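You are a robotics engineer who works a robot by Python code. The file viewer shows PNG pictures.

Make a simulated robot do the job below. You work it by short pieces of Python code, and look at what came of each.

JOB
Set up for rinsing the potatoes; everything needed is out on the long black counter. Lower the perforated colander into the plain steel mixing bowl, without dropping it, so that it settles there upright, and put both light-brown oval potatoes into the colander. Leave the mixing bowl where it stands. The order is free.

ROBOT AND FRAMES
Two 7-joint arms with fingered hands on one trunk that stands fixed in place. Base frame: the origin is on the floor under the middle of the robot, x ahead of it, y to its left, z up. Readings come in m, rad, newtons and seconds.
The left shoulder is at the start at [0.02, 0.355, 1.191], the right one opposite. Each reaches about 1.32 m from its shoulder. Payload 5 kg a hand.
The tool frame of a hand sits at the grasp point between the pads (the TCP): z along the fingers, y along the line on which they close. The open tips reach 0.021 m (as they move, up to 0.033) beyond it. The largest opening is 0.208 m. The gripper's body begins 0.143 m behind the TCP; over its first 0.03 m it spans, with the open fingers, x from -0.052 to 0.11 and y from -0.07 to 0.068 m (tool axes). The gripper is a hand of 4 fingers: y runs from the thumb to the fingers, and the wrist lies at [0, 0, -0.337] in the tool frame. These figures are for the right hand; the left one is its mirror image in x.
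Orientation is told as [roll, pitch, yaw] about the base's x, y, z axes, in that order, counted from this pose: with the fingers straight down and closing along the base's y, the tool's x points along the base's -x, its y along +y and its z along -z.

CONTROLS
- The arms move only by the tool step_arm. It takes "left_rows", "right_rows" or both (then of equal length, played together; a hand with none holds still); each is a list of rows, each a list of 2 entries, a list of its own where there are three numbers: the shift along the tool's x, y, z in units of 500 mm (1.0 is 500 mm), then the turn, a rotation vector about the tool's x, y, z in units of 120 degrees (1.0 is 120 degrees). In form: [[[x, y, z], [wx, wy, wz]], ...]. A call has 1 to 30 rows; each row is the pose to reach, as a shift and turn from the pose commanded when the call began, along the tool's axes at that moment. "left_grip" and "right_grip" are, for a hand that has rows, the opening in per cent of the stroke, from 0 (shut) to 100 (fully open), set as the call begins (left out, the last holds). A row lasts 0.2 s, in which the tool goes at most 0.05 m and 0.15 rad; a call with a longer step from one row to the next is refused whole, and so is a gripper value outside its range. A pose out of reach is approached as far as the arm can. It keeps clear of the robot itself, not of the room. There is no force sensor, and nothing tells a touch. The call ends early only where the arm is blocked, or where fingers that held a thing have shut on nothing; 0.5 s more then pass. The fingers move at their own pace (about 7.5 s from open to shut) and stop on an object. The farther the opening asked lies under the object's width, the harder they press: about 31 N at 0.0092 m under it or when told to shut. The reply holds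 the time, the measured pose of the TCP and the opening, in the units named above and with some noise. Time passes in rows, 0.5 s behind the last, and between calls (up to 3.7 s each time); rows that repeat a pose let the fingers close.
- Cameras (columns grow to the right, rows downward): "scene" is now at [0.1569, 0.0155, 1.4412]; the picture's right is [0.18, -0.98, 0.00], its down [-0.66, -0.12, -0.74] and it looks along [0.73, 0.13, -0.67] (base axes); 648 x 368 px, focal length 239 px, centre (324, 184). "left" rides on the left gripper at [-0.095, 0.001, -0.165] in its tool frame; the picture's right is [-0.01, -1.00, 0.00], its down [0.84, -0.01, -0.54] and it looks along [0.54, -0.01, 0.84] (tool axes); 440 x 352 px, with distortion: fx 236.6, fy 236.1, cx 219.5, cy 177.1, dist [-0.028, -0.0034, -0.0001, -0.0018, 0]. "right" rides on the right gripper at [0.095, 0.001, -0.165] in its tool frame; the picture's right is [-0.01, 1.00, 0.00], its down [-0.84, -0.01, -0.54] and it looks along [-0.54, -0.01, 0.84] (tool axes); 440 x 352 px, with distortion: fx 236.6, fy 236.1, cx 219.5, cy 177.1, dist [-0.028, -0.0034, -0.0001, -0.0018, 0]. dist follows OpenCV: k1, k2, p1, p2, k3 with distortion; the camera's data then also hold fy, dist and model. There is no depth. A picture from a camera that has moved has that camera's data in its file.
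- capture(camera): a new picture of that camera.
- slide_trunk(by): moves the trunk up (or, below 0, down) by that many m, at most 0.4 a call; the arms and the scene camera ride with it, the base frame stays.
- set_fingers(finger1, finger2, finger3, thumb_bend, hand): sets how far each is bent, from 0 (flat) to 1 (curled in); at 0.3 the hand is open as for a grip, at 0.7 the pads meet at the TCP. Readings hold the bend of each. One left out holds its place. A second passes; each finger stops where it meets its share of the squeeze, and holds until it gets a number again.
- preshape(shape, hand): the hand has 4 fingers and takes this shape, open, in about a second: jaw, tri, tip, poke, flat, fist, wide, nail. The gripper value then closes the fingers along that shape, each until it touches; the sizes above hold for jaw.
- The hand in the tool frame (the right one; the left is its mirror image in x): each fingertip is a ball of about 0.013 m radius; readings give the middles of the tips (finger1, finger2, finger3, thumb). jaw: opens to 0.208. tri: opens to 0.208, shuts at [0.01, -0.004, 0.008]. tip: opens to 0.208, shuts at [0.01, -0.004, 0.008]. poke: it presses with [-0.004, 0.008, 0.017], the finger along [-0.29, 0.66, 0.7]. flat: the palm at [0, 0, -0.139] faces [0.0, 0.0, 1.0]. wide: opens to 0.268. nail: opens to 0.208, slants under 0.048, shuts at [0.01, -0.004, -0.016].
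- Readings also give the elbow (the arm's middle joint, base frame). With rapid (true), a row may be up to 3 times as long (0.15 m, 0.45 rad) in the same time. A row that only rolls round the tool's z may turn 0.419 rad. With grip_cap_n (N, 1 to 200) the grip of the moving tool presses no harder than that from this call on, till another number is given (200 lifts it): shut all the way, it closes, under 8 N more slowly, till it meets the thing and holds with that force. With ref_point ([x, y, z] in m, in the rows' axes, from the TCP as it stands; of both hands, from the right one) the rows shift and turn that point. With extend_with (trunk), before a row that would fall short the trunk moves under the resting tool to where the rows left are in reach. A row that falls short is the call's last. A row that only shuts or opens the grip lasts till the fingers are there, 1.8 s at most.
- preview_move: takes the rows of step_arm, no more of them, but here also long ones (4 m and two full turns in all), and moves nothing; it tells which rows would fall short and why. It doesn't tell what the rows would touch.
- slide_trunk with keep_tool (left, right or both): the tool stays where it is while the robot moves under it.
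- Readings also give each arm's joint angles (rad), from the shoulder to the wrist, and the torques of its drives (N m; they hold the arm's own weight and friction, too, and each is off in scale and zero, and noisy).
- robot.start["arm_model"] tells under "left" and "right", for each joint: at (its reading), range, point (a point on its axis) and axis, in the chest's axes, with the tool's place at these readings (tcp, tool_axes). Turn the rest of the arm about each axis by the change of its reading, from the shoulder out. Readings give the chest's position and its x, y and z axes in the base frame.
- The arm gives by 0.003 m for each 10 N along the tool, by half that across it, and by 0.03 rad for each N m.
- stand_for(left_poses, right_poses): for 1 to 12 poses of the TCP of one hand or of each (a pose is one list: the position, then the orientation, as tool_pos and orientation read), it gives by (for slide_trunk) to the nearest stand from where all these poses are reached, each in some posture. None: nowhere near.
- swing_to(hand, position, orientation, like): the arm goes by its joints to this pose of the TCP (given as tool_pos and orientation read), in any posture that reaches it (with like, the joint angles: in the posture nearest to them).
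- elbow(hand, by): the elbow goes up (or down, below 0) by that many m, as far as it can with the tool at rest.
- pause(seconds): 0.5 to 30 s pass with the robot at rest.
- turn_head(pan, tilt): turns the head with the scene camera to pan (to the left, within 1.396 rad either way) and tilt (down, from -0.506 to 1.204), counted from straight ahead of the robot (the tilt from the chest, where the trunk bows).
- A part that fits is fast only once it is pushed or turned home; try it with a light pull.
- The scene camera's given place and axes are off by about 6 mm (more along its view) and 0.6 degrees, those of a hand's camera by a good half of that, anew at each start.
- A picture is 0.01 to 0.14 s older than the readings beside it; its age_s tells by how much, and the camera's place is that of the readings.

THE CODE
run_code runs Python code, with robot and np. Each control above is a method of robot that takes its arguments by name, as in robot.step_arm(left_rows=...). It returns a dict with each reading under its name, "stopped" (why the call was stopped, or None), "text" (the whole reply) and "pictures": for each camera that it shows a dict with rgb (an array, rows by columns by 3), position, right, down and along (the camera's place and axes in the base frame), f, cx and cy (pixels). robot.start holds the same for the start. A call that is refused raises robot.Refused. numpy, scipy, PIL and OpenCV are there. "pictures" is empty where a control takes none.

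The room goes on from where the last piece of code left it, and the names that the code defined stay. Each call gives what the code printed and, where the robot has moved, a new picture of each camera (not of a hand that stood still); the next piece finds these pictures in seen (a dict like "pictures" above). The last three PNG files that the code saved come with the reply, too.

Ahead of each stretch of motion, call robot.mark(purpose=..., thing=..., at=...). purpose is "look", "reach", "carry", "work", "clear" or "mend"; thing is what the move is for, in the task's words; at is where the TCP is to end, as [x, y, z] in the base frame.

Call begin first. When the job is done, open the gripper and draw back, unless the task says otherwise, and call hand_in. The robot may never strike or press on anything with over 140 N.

Request:
begin()

```text
The code runs in /workdir/runs/start0.
time: 0.0
left_tool_pos: [0.5963, 0.3166, 1.2504]
left_orientation: [0.001, 0.0, 0.129]
left_gripper_width: 0.2076
left_shape: jaw
left_bend: [0.3, 0.3, 0.3, 0.3]
left_fingertips: [[-0.0288, 0.117, 0.0081], [0.0297, 0.1174, 0.008], [0.0287, -0.1175, 0.0075], [-0.0299, -0.1173, 0.0076]]
left_joint angles: [2.03, 0.745, -1.37, 1.707, -1.129, 2.011, -0.346]
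left_joint torques: [45.87, -5.73, 24.71, -7.84, 0.34, -1.33, -0.91]
left_elbow: [0.3772, 0.675, 1.3729]
right_tool_pos: [0.6487, -0.1873, 1.26]
right_orientation: [0.0, 0.0, 0.13]
right_gripper_width: 0.2079
right_shape: jaw
right_bend: [0.3, 0.3, 0.3, 0.3]
right_fingertips: [[0.0292, 0.1166, 0.0092], [-0.0293, 0.1156, 0.0096], [-0.0293, -0.1164, 0.0083], [0.029, -0.1174, 0.0083]]
right_joint angles: [1.983, 0.476, -1.326, 1.503, -1.203, 2.007, 2.597]
right_joint torques: [59.84, 0.4, 22.42, -11.65, -0.26, -0.22, -0.96]
right_elbow: [0.4461, -0.5561, 1.3837]
trunk travel left (down, up): [-0.568, 0.053]
chest position: [-0.0002, 0.0006, 1.1904]
chest axes: [[1.0, 0.0, -0.001], [0.0, 1.0, 0.0], [0.001, 0.0, 1.0]]
head pan, tilt: [0.178, 0.733]
at 0 s; pictures: scene, right, left
```

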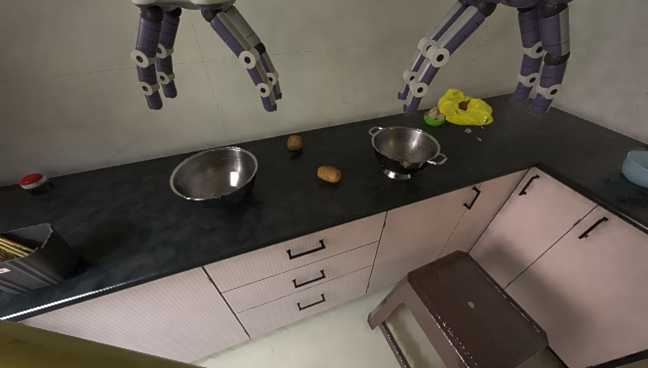

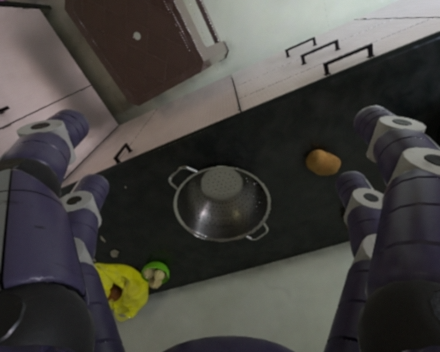

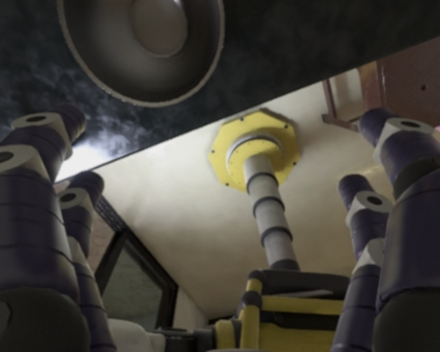

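```python
from PIL import Image
import pickle
S=robot.start
print(S.keys())
for k,p in S['pictures'].items():
    print(k,{a:b for a,b in p.items() if a!='rgb'})
    im=Image.fromarray(p['rgb']); im.resize((im.width*3,im.height*3),Image.LANCZOS).save(f's_{k}.png')
print(S['arm_model'])
```

```text
dict_keys(['stopped', 'text', 'time', 'left_tool_pos', 'left_orientation', 'left_gripper_width', 'left_shape', 'left_bend', 'left_fingertips', 'left_joint angles', 'left_joint torques', 'left_elbow', 'right_tool_pos', 'right_orientation', 'right_gripper_width', 'right_shape', 'right_bend', 'right_fingertips', 'right_joint angles', 'right_joint torques', 'right_elbow', 'trunk travel left (down, up)', 'chest position', 'chest axes', 'head pan, tilt', 'pictures', 'arm_model'])
scene {'position': array([0.1569, 0.0155, 1.4412]), 'right': array([ 0.1763, -0.9843,  0.    ]), 'down': array([-0.6589, -0.118 , -0.7429]), 'along': array([ 0.7313,  0.131 , -0.6694]), 'f': 238.7, 'cx': 324.0, 'cy': 184.0, 'age_s': 0.087}
right {'position': array([ 0.5534, -0.1981,  1.4245]), 'right': array([-0.1137,  0.9935,  0.0013]), 'down': array([0.8362, 0.095 , 0.54  ]), 'along': array([ 0.5364,  0.0625, -0.8416]), 'f': 236.6, 'cx': 219.5, 'cy': 177.1, 'fy': 236.1, 'dist': array([-0.028 , -0.0034, -0.0001, -0.0018,  0.    ]), 'model': 'radial', 'age_s': 0.068}
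left {'position': array([0.6902, 0.3318, 1.4164]), 'right': array([ 0.1436, -0.9896,  0.001 ]), 'down': array([-0.8348, -0.1207,  0.5371]), 'along': array([-0.5314, -0.078 , -0.8435]), 'f': 236.6, 'cx': 219.5, 'cy': 177.1, 'fy': 236.1, 'dist': array([-0.028 , -0.0034, -0.0001, -0.0018,  0.    ]), 'model': 'radial', 'age_s': 0.088}
{'left': {'at': [2.03052, 0.74578, -1.36939, 1.70711, -1.1294, 2.00992, -0.34505], 'range': [[-1.15192, 2.96706], [-0.40143, 2.56563], [-2.56563, 2.56563], [0.03491, 2.51327], [-2.86234, 2.86234], [-2.00713, 2.00713], [-3.00197, 3.00197]], 'point': [[0.02, 0.2686, 0.0], [0.02, 0.3553, 0.0], [0.1207, 0.4591, 0.0498], [0.3743, 0.6744, 0.1837], [0.4633, 0.5745, 0.2622], [0.5953, 0.317, 0.3983], [0.5954, 0.317, 0.3433]], 'axis': [[0.0, -1.0, 0.0], [-0.4437, 0.0, 0.8962], [-0.6583, -0.6786, -0.3259], [0.5564, -0.147, -0.8178], [-0.4128, 0.8052, -0.4257], [0.8897, 0.4566, 0.0009], [-0.001, 0.0001, 1.0]], 'slides': [False, False, False, False, False, False, False], 'tcp': [0.5957, 0.3169, 0.0612], 'tool_axes': [[-0.9917, -0.1287, -0.001], [-0.1287, 0.9917, -0.0002], [0.001, -0.0001, -1.0]]}, 'right': {'at': [1.98269, 0.47682, -1.32593, 1.5029, -1.20166, 2.00713, 2.59688], 'range': [[-1.15192, 2.96706], [-0.40143, 2.56563], [-2.56563, 2.56563], [0.03491, 2.51327], [-2.86234, 2.86234], [-2.00713, 2.00713], [-3.00197, 3.00197]], 'point': [[0.02, -0.2686, 0.0], [0.02, -0.3553, 0.0], [0.1445, -0.4255, 0.0544], [0.4465, -0.5572, 0.1961], [0.5309, -0.4516, 0.2721], [0.6479, -0.1865, 0.4076], [0.6479, -0.1865, 0.3526]], 'axis': [[0.0, -1.0, 0.0], [0.4003, 0.0, -0.9164], [0.8141, -0.459, 0.3557], [-0.4904, -0.2154, 0.8445], [0.3656, 0.8288, 0.4237], [-0.9148, 0.404, -0.0009], [0.0013, 0.0007, -1.0]], 'slides': [False, False, False, False, False, False, False],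 'tcp': [0.6483, -0.1863, 0.0705], 'tool_axes': [[-0.9917, -0.1285, -0.0014], [-0.1285, 0.9917, 0.0005], [0.0013, 0.0007, -1.0]]}}
at 0 s; pictures: s_scene.png, s_right.png, s_left.png
```

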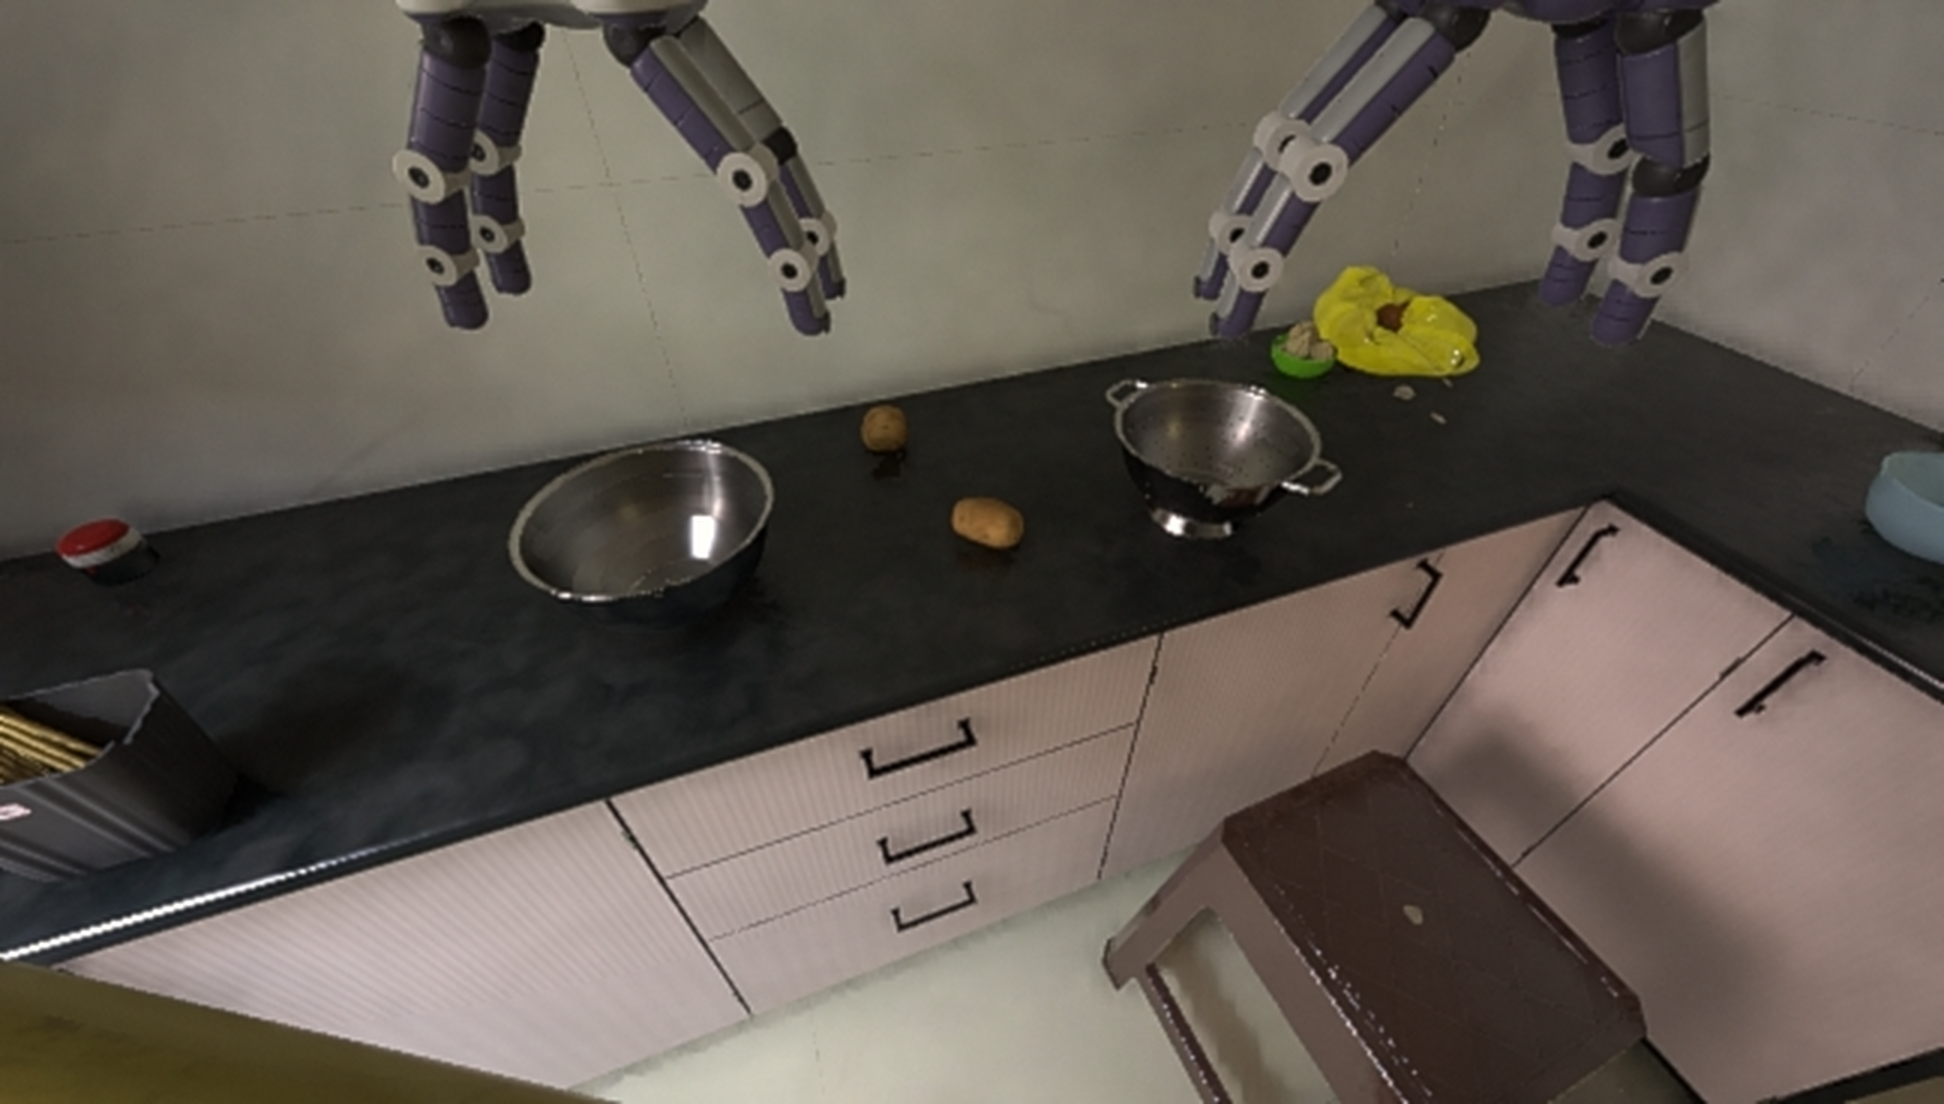

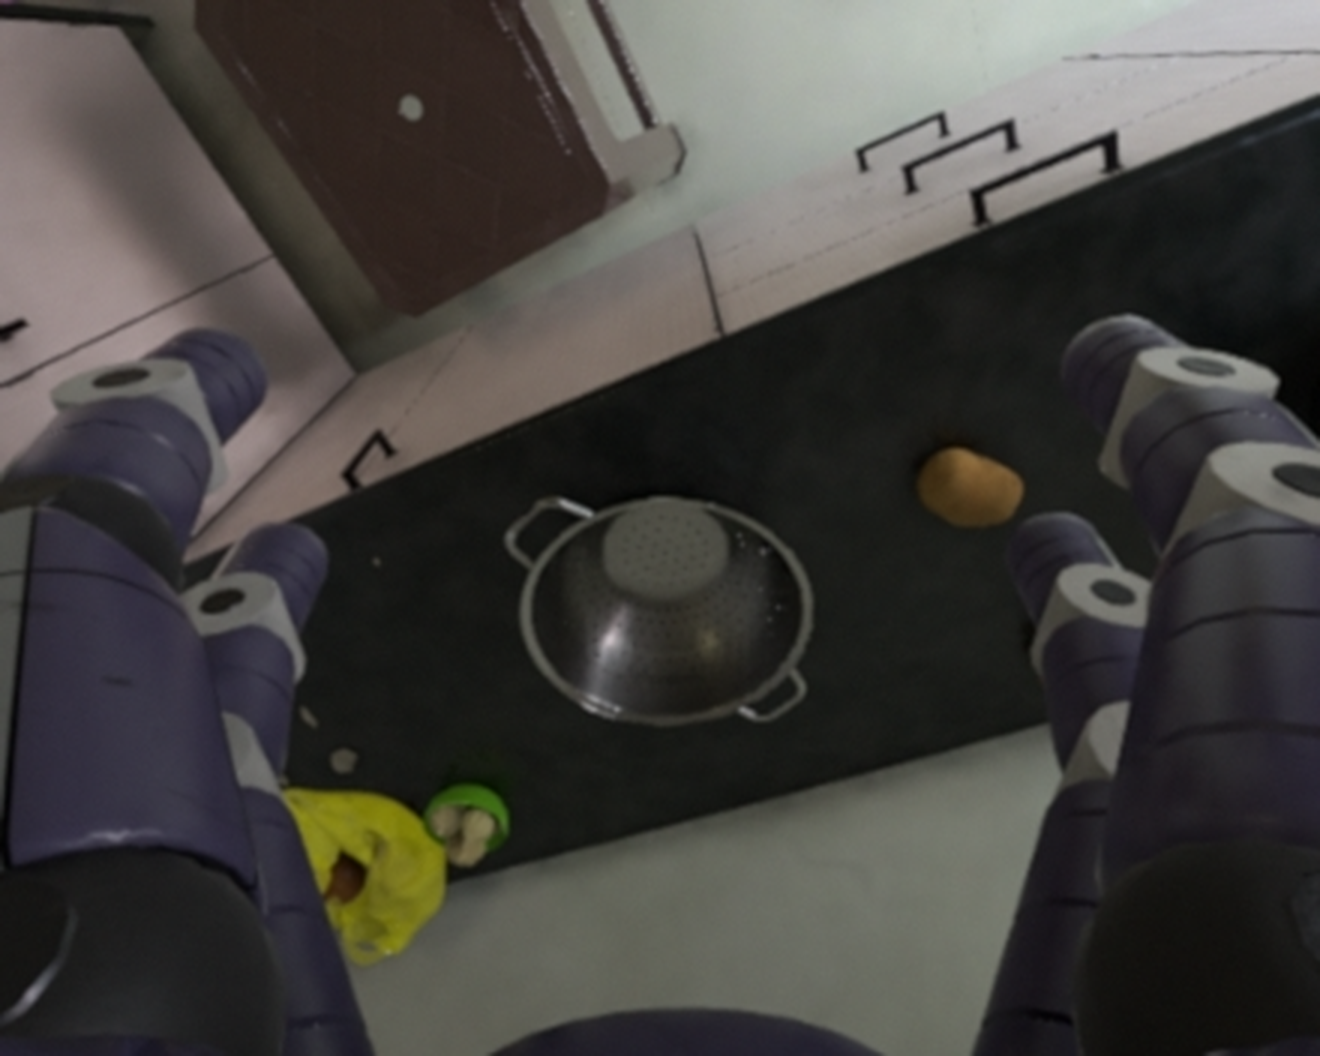

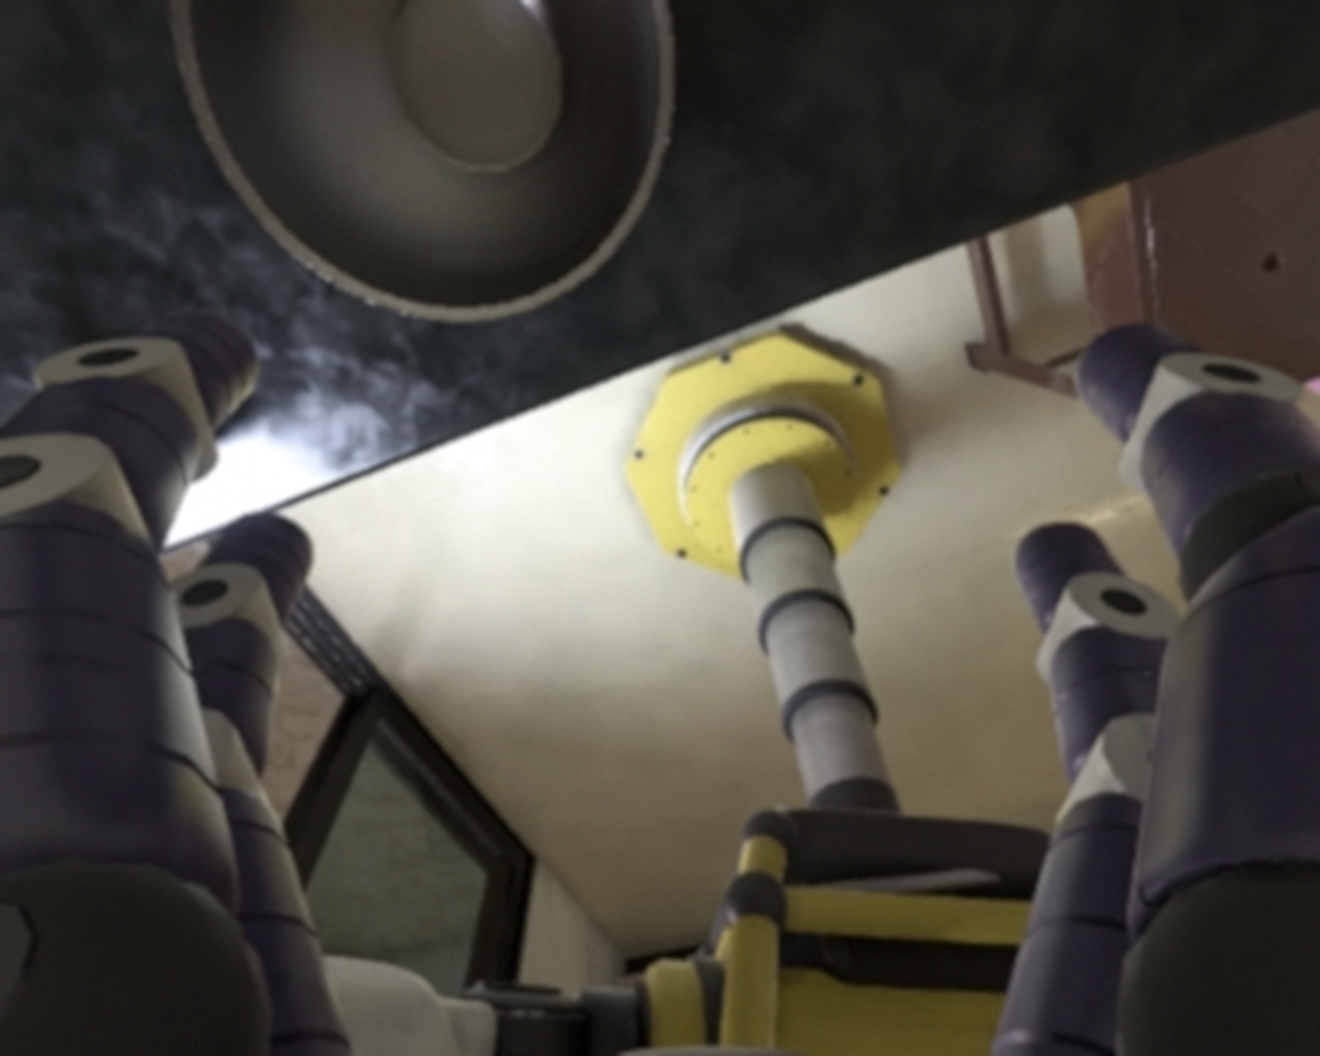

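```python
import cv2
from scipy.spatial.transform import Rotation as Rot
from scipy.optimize import least_squares
def grab(cam,n=6):
    acc=[];
    for i in range(n):
        r=robot.capture(camera=cam); p=r['pictures'][cam]; acc.append(p['rgb'].astype(float))
    q=dict(p); q['rgb']=np.clip(np.mean(acc,0),0,255).astype(np.uint8); return q
def K(p): return np.array([[p['f'],0,p['cx']],[0,p.get('fy',p['f']),p['cy']],[0,0,1.]])
def Rc(p): return np.stack([p['right'],p['down'],p['along']],1)
def ray(p,uv):
    uv=np.array(uv,float).reshape(-1,1,2)
    n=cv2.undistortPoints(uv,K(p),np.array(p.get('dist',np.zeros(5)),float)).reshape(-1,2)
    d=np.c_[n,np.ones(len(n))]@Rc(p).T
    return (d/np.linalg.norm(d,axis=1,keepdims=True)).squeeze()
def proj(p,X):
    X=np.atleast_2d(X); c=(X-p['position'])@np.linalg.inv(Rc(p)).T
    uv,_=cv2.projectPoints(c.reshape(-1,1,3),np.zeros(3),np.zeros(3),K(p),np.array(p.get('dist',np.zeros(5)),float))
    return uv.reshape(-1,2)
def onz(p,uv,z):
    d=np.atleast_2d(ray(p,uv)); t=(z-p['position'][2])/d[:,2]; return (p['position']+d*t[:,None]).squeeze()
def tri(*obs):
    A=np.zeros((3,3));b=np.zeros(3)
    for p,uv in obs:
        d=ray(p,uv);M=np.eye(3)-np.outer(d,d);A+=M;b+=M@p['position']
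    X=np.linalg.solve(A,b)
    return X,[np.round(proj(p,X)[0]-uv,1) for p,uv in obs]
from PIL import ImageDraw
def crop(p,box,name,s=8,gam=0.7,pts=None,grid=10):
    a=(255*(p['rgb']/255.)**gam).astype(np.uint8)
    x0,y0,x1,y1=box
    im=Image.fromarray(a[y0:y1,x0:x1]).resize(((x1-x0)*s,(y1-y0)*s),Image.BICUBIC)
    d=ImageDraw.Draw(im)
    if grid:
        for x in range(-(-x0//grid)*grid,x1,grid):
            X=(x-x0+.5)*s; d.line([X,0,X,8],fill='yellow'); d.text((X+2,8),str(x),fill='yellow')
            for y in range(-(-y0//grid)*grid,y1,grid):
                Y=(y-y0+.5)*s; d.ellipse([X-1,Y-1,X+1,Y+1],fill='cyan')
        for y in range(-(-y0//grid)*grid,y1,grid):
            Y=(y-y0+.5)*s; d.line([0,Y,8,Y],fill='yellow'); d.text((10,Y-4),str(y),fill='yellow')
    if pts is not None:
        for u,v in pts:
            X=(u-x0+.5)*s;Y=(v-y0+.5)*s; d.ellipse([X-1.5,Y-1.5,X+1.5,Y+1.5],fill='red')
    im.save(name)
P0={c:grab(c) for c in ['scene','right','left']}
crop(P0['scene'],(355,110,460,190),'a.png',12)
crop(P0['right'],(155,150,290,255),'b.png',10)
crop(P0['scene'],(160,125,350,220),'c.png',8)
```

```text
at 0 s; pictures: a.png, b.png, c.png
```

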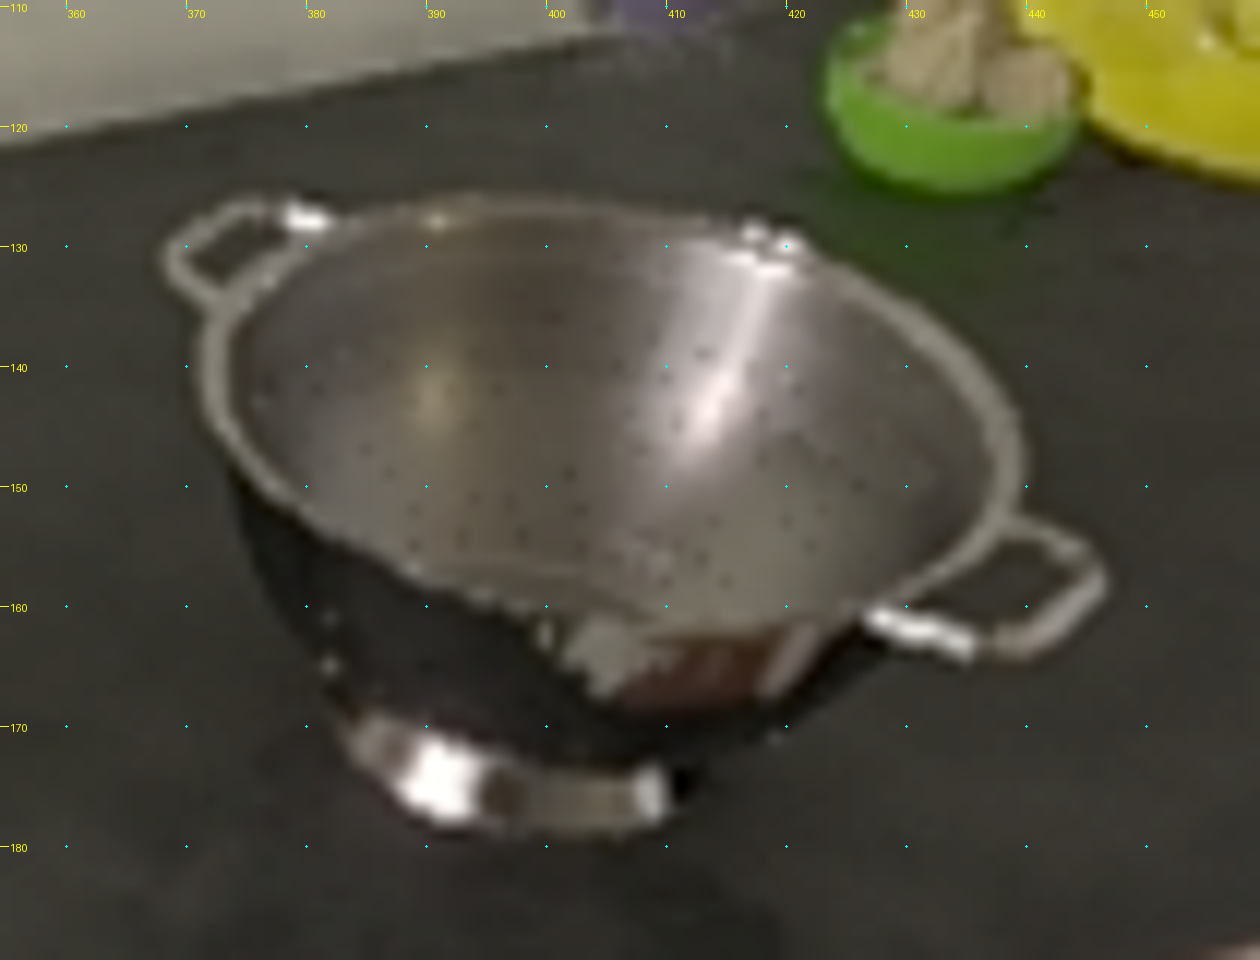

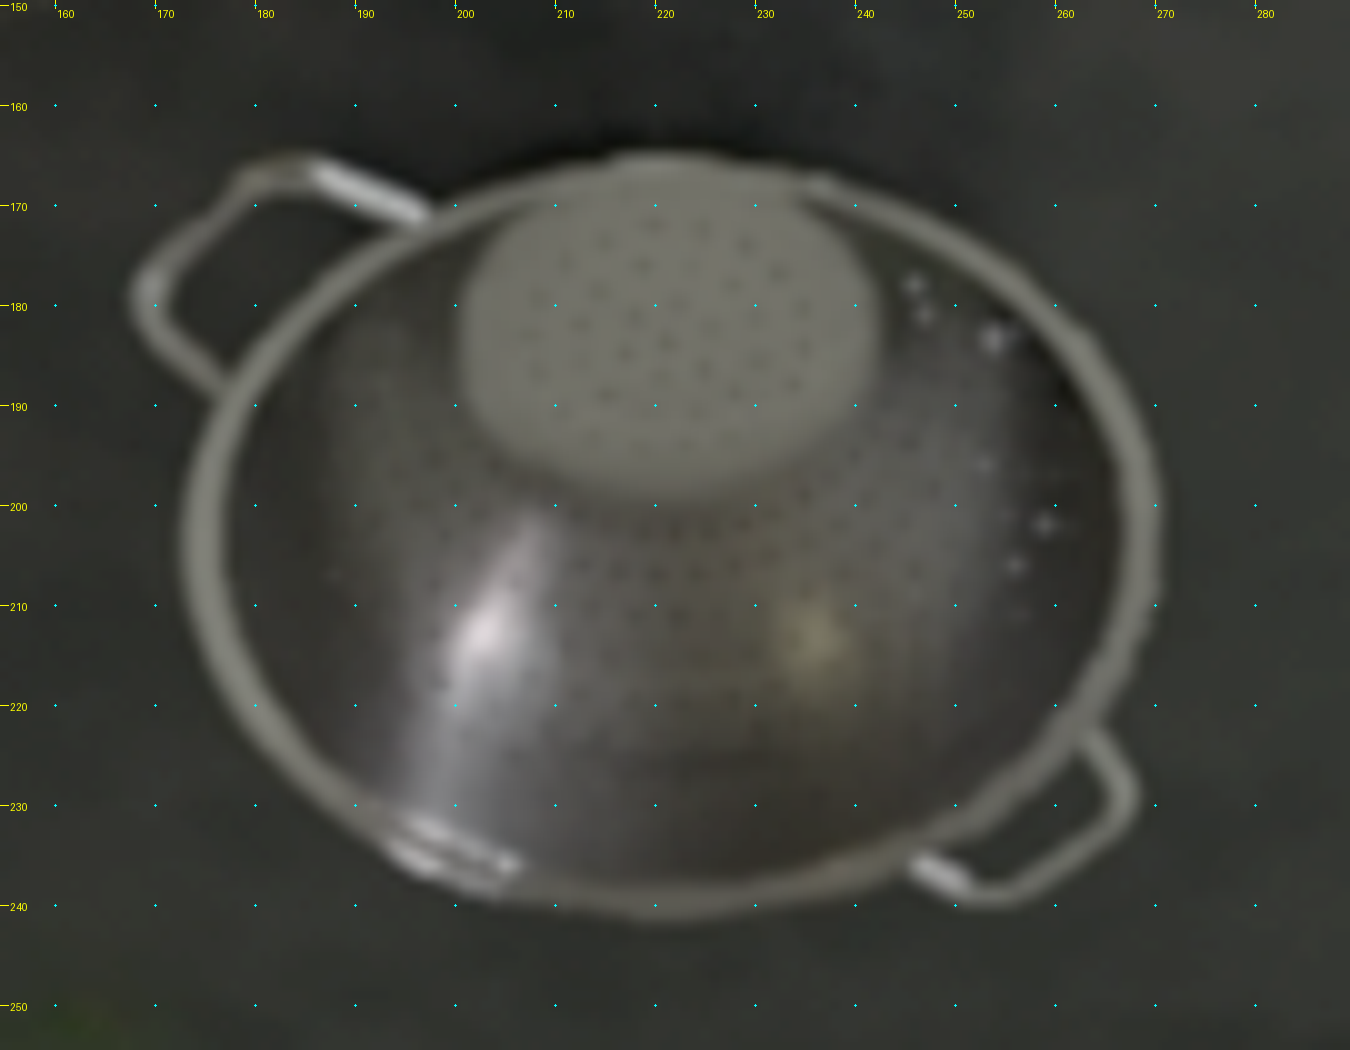

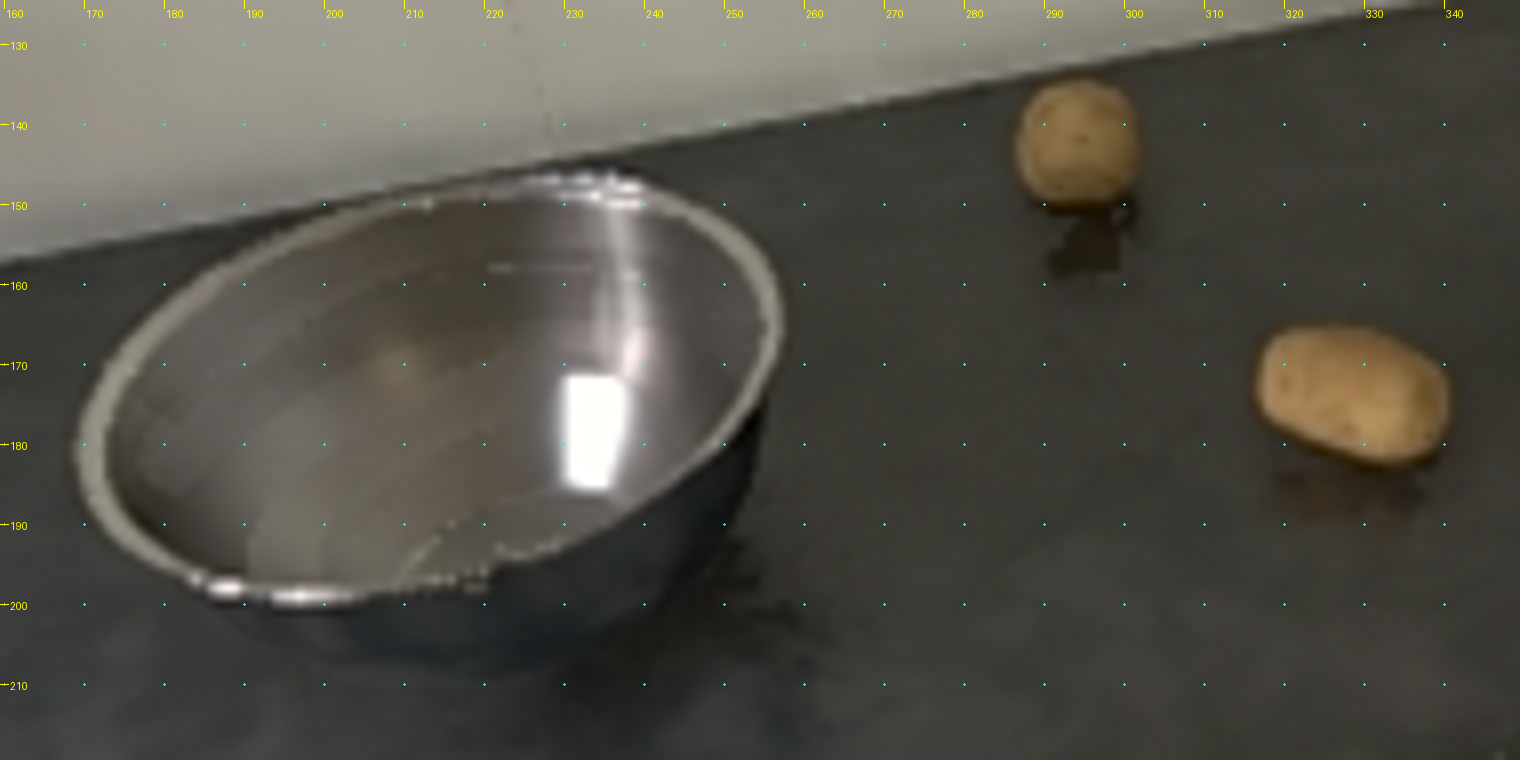

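```python
np.set_printoptions(precision=4,suppress=True,linewidth=150)
def cp(pts,box,s): return np.array(pts,float)/s+np.array(box[:2])-.5
sc,ri,le=P0['scene'],P0['right'],P0['left']
col_s=cp([(213,360),(232,305),(285,258),(400,213),(520,203),(650,213),(860,280),(950,350),(1010,455),(985,535),(920,587),(800,628),(480,595),(410,568),(280,492),(232,440)],(355,110),12)
col_r=cp([(202,540),(230,405),(320,290),(480,205),(660,162),(820,185),(980,262),(1085,360),(1143,520),(1115,660),(1020,780),(850,870),(670,905),(500,880),(330,790),(240,680)],(155,150),10)
bowl_s=cp([(92,450),(120,375),(200,285),(320,220),(450,193),(600,186),(700,218),(755,268),(772,325),(745,405),(680,468),(550,546),(440,581),(300,597),(200,580),(120,525)],(160,125),8)
bowl_l=cp([(182,20),(198,105),(240,190),(310,260),(400,305),(470,314),(550,292),(620,232),(658,150),(667,70),(662,10)],(0,0),3)
def fitcirc(obs,x0):
    def res(x):
        r=[]
        for p,uv in obs:
            X=onz(p,uv,x[2]); r+=list(np.linalg.norm(X[:,:2]-x[:2],axis=1)-x[3])
        return r
    o=least_squares(res,x0); return o.x,np.std(o.fun)
print('col',fitcirc([(sc,col_s),(ri,col_r)],[.9,-.15,.9,.11]))
print('bowl',fitcirc([(sc,bowl_s),(le,bowl_l)],[.75,.5,.9,.14]))
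print('potato1',tri((sc,(328.7,173.6)),(ri,(323.2,162))))
# handles corners
for a,b in [((1095,575),(148,295)),((1020,645),(270,175)),((175,260),(1125,795)),((250,210),(995,897))]:
    print(tri((sc,cp(a,(355,110),12)),(ri,cp(b,(155,150),10))))
print('crumb',tri((sc,cp((1404,393),(0,0),3)),(ri,cp((343,761),(0,0),3))))
print('crumb2',tri((sc,cp((1438,418),(0,0),3)),(ri,cp((308,716),(0,0),3))))
print('crumb3',tri((sc,cp((1410,505),(0,0),3)),(ri,cp((377,561),(0,0),3))))
print('stool hole',tri((sc,cp((1413,913),(0,0),3)),(ri,cp((411,107),(0,0),3)),(le,cp((1271,263),(0,0),3))))
print('door gap',tri((sc,cp((1162,634),(0,0),3)),(ri,cp((722,335),(0,0),3))))
crop(ri,(290,135,360,235),'a.png',10)
crop(le,(40,0,240,120),'b.png',7)
```

```text
col (array([ 0.9235, -0.1441,  0.9824,  0.1151]), np.float64(0.004983659069845032))
bowl (array([0.6761, 0.4559, 0.9715, 0.1269]), np.float64(0.001991718490870817))
potato1 (array([0.8255, 0.1149, 0.8793]), [array([0.8, 0.9]), array([1.3, 1.1])])
(array([ 0.859 , -0.2717,  0.9781]), [array([1.7, 0.9]), array([2.3, 1.4])])
(array([ 0.8252, -0.2461,  0.9762]), [array([1.5, 0.8]), array([2. , 1.3])])
(array([ 0.9972, -0.0148,  0.9707]), [array([0.8, 1.1]), array([1.4, 1.5])])
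(array([ 1.0479, -0.0391,  0.9633]), [array([0.9, 1.1]), array([1.4, 1.6])])
crumb (array([ 1.2752, -0.4863,  0.8676]), [array([1.7, 0.7]), array([2.1, 1. ])])
crumb2 (array([ 1.1916, -0.5107,  0.8754]), [array([1.9, 0.5]), array([2.3, 0.9])])
crumb3 (array([ 0.9742, -0.4177,  0.8667]), [array([1.6, 0.5]), array([2. , 0.9])])
stool hole (array([ 0.6177, -0.4731,  0.4886]), [array([0.9, 1.2]), array([1.1, 3.6]), array([-0.7,  1.8])])
door gap (array([ 0.7397, -0.1121,  0.81  ]), [array([2.7, 1.8]), array([3.4, 2.4])])
at 0 s; pictures: a.png, b.png
```

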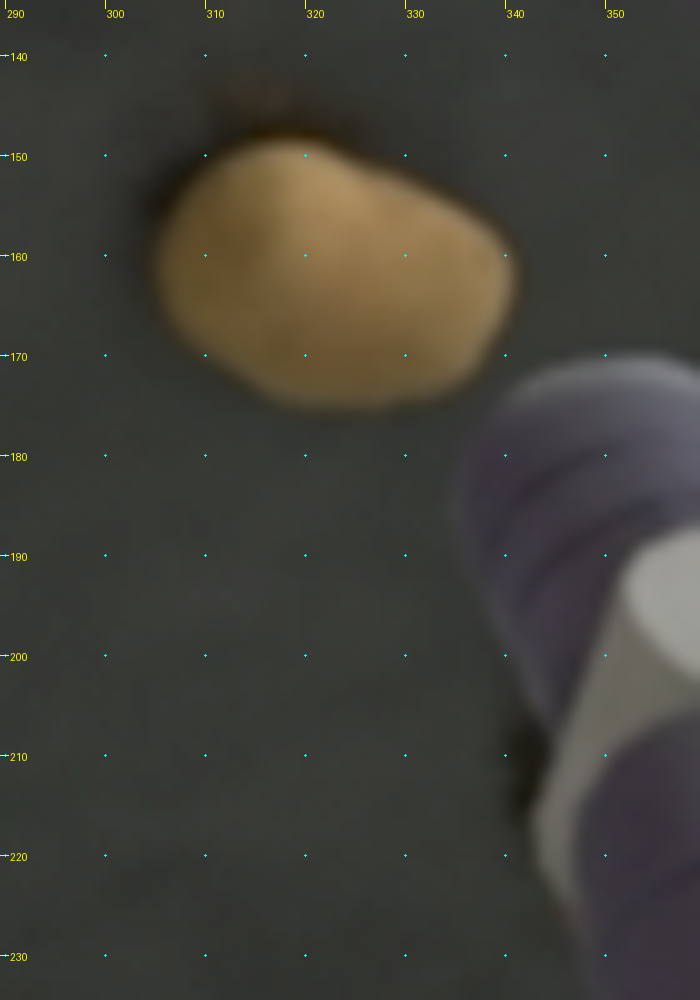

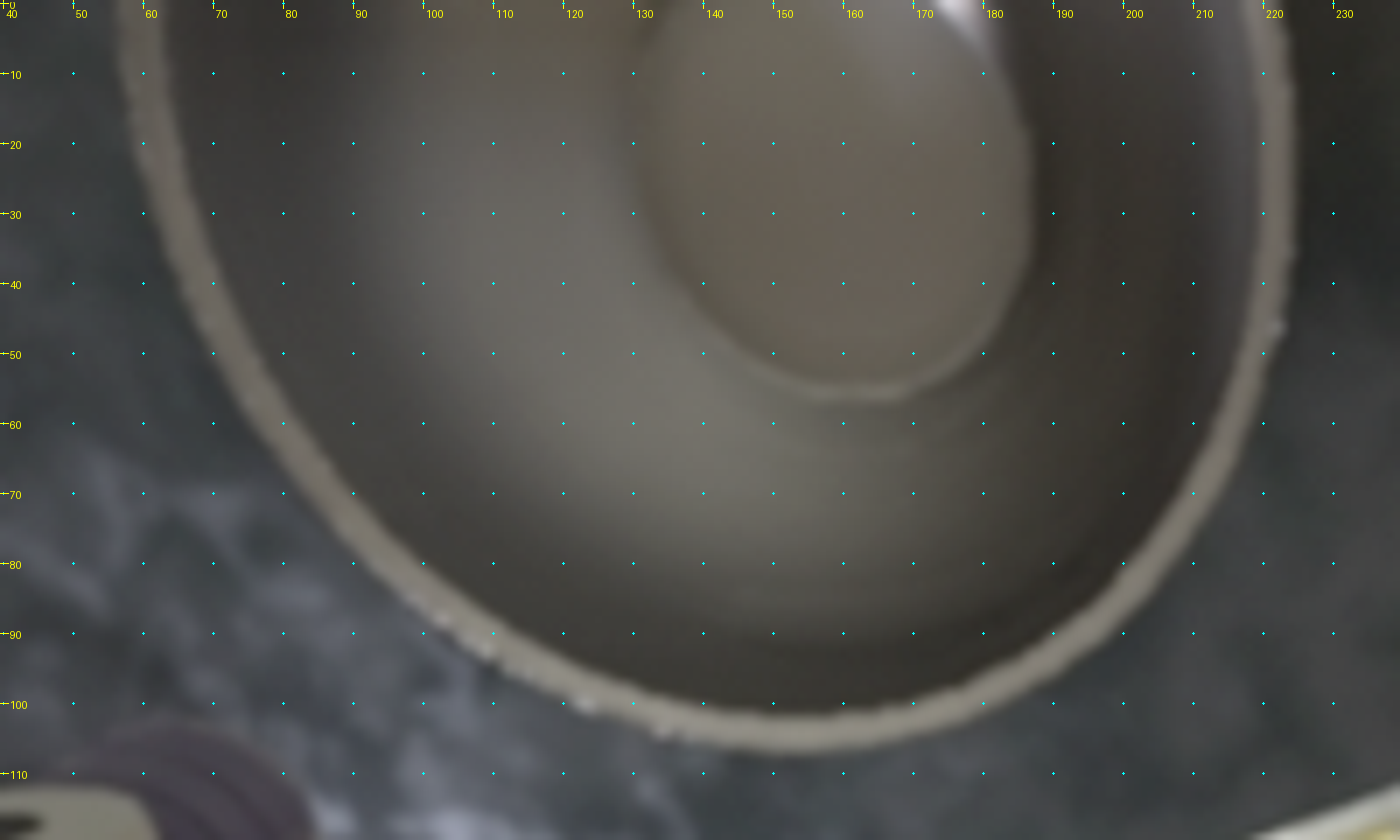

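```python
R0=np.diag([-1.,1,-1])
def Rtool(o): return Rot.from_euler('xyz',o).as_matrix()@R0
def ori(R): return Rot.from_matrix(R@R0.T).as_euler('xyz')
def tips(r,h): return np.array(r[h+'_tool_pos'])+np.array(r[h+'_fingertips'])@Rtool(r[h+'_orientation']).T
def sph(p,c,rad,n=40):
    d=c-p['position'];d/=np.linalg.norm(d);a=np.cross(d,[0.1,0.2,1]);a/=np.linalg.norm(a);b=np.cross(d,a)
    t=np.linspace(0,2*np.pi,n,endpoint=False)
    return proj(p,c+rad*(np.outer(np.cos(t),a)+np.outer(np.sin(t),b)))
rs=[robot.capture(camera='scene') for i in range(8)]
print(rs[0].keys())
try:
    TL=np.mean([tips(r,'left') for r in rs],0);TR=np.mean([tips(r,'right') for r in rs],0)
except Exception as e:
    print(e); TL=tips(S,'left');TR=tips(S,'right')
print(TL,TR)
pts=np.vstack([sph(sc,c,.013,20) for c in np.vstack([TL,TR])])
crop(sc,(125,60,295,125),'a.png',9,pts=pts)
crop(sc,(390,60,570,125),'b.png',9,pts=pts)
pts=np.vstack([sph(ri,c,.013) for c in TR])
crop(ri,(30,90,410,215),'c.png',4,pts=pts,grid=20)
```

```text
dict_keys(['stopped', 'text', 'taken', 'pictures'])
'left_tool_pos'
[[0.6098 0.4363 1.2424]
 [0.5517 0.4292 1.2425]
 [0.583  0.1964 1.2428]
 [0.641  0.2041 1.2427]] [[ 0.6046 -0.0755  1.2508]
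 [ 0.6628 -0.0689  1.2504]
 [ 0.6928 -0.2989  1.2517]
 [ 0.6352 -0.3075  1.2517]]
at 0 s; pictures: a.png, b.png, c.png
```

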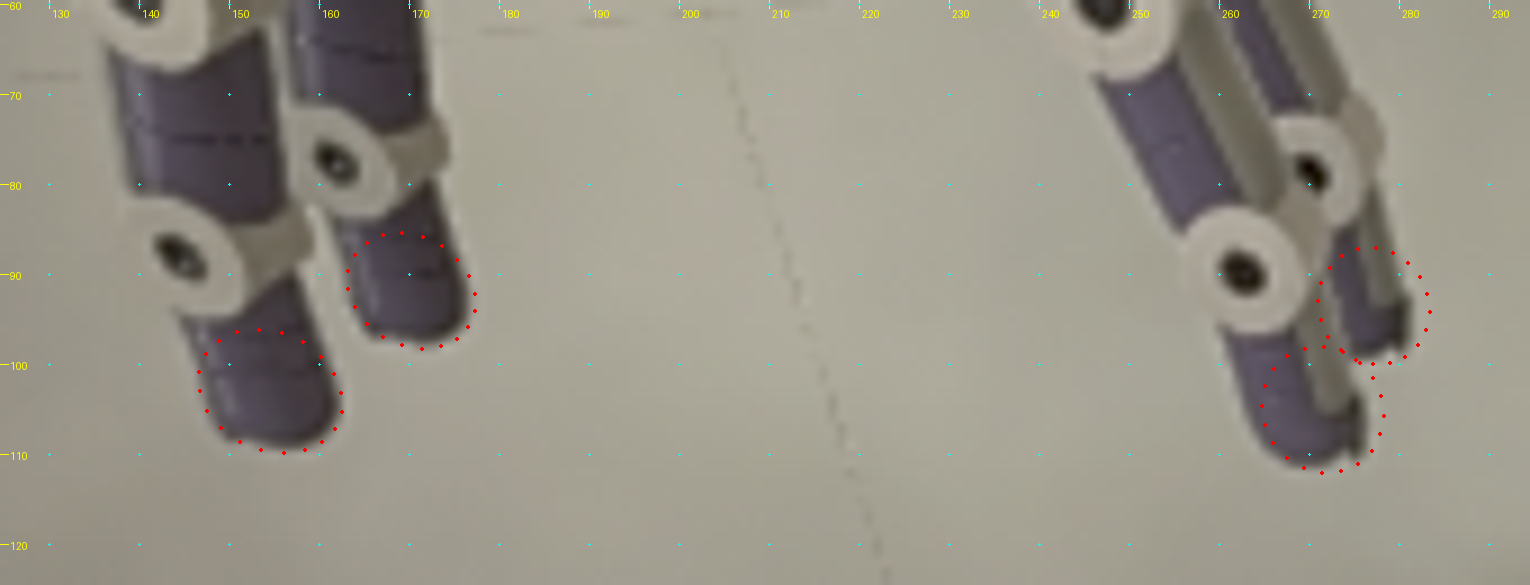

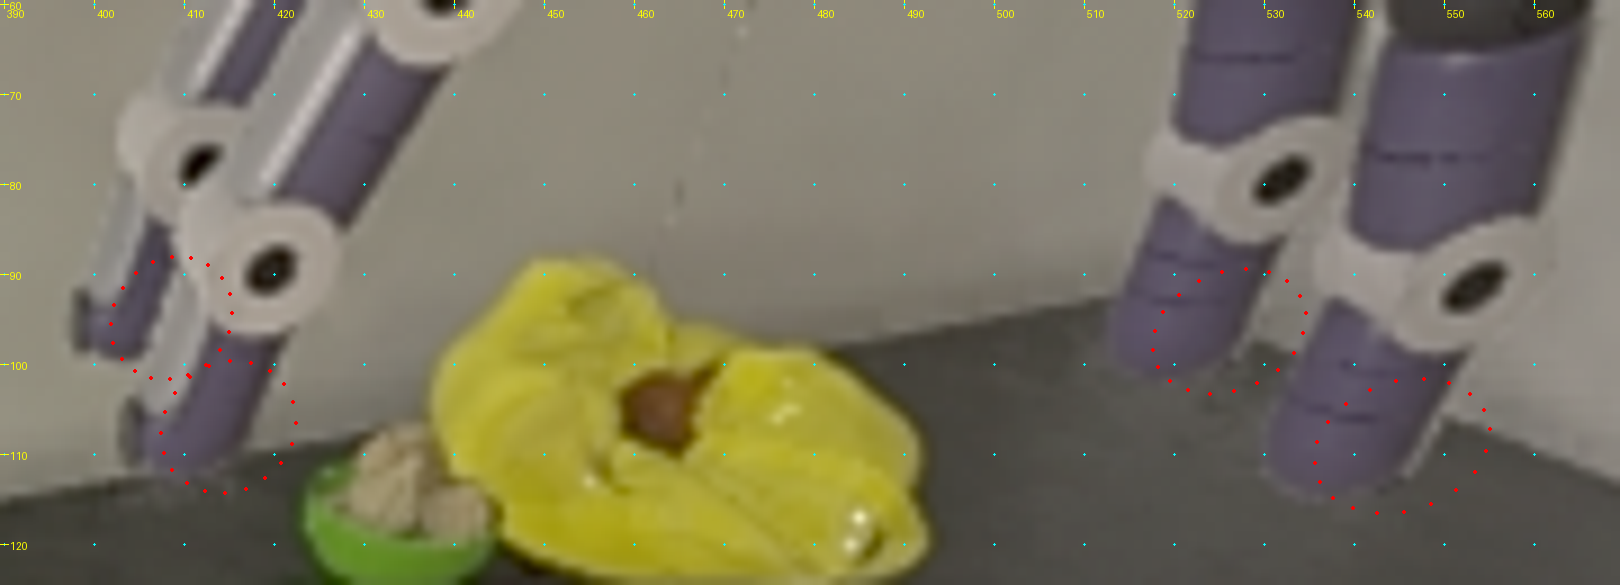

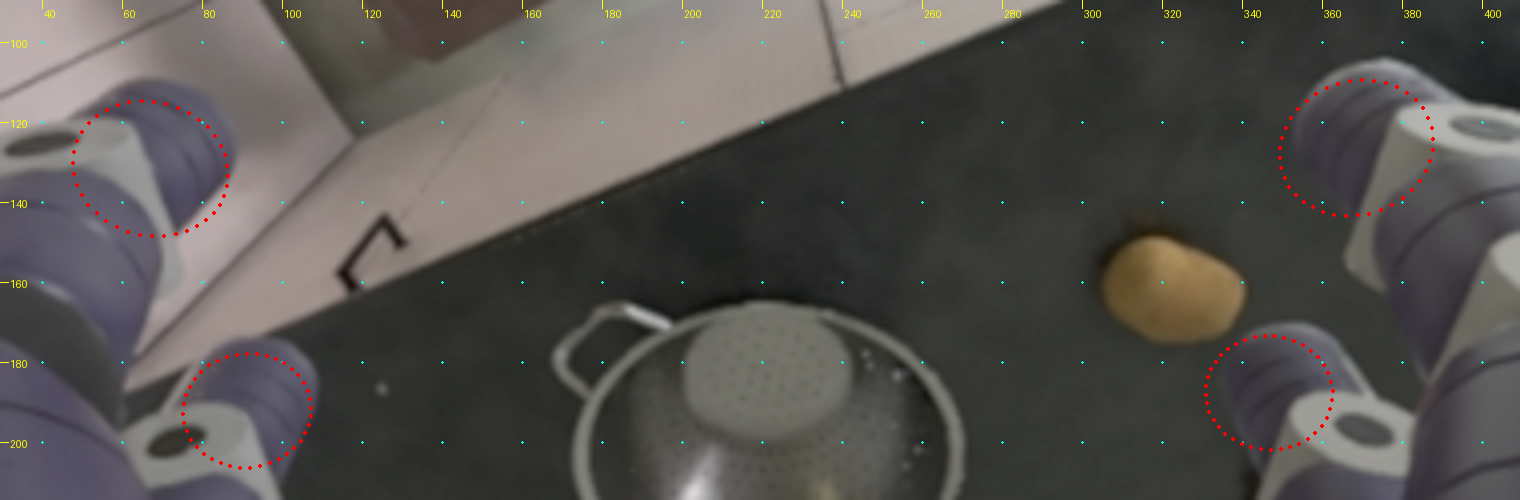

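```python
pts=np.vstack([sph(le,c,.013) for c in TL])
crop(le,(30,90,410,215),'a.png',4,pts=pts,grid=20)
print(proj(sc,TL),proj(sc,TR),proj(ri,TR),proj(le,TL),sep='\n')
crop(sc,(270,175,560,345),'b.png',6,grid=20)
crop(ri,(90,0,400,175),'c.png',5,grid=20)
```

```text
[[170.3089  91.8933]
 [154.6583 103.0562]
 [271.5021 105.1236]
 [277.1965  93.5902]]
[[414.8009 107.0329]
 [408.5017  94.9089]
 [525.9283  96.4106]
 [545.0965 109.1218]]
[[368.0008 126.7033]
 [346.3939 187.7317]
 [ 91.6786 192.1234]
 [ 67.7658 131.8743]]
[[ 70.6642 126.9417]
 [ 90.671  188.6158]
 [348.8571 190.8578]
 [371.1465 130.1916]]
at 0 s; pictures: a.png, b.png, c.png
```

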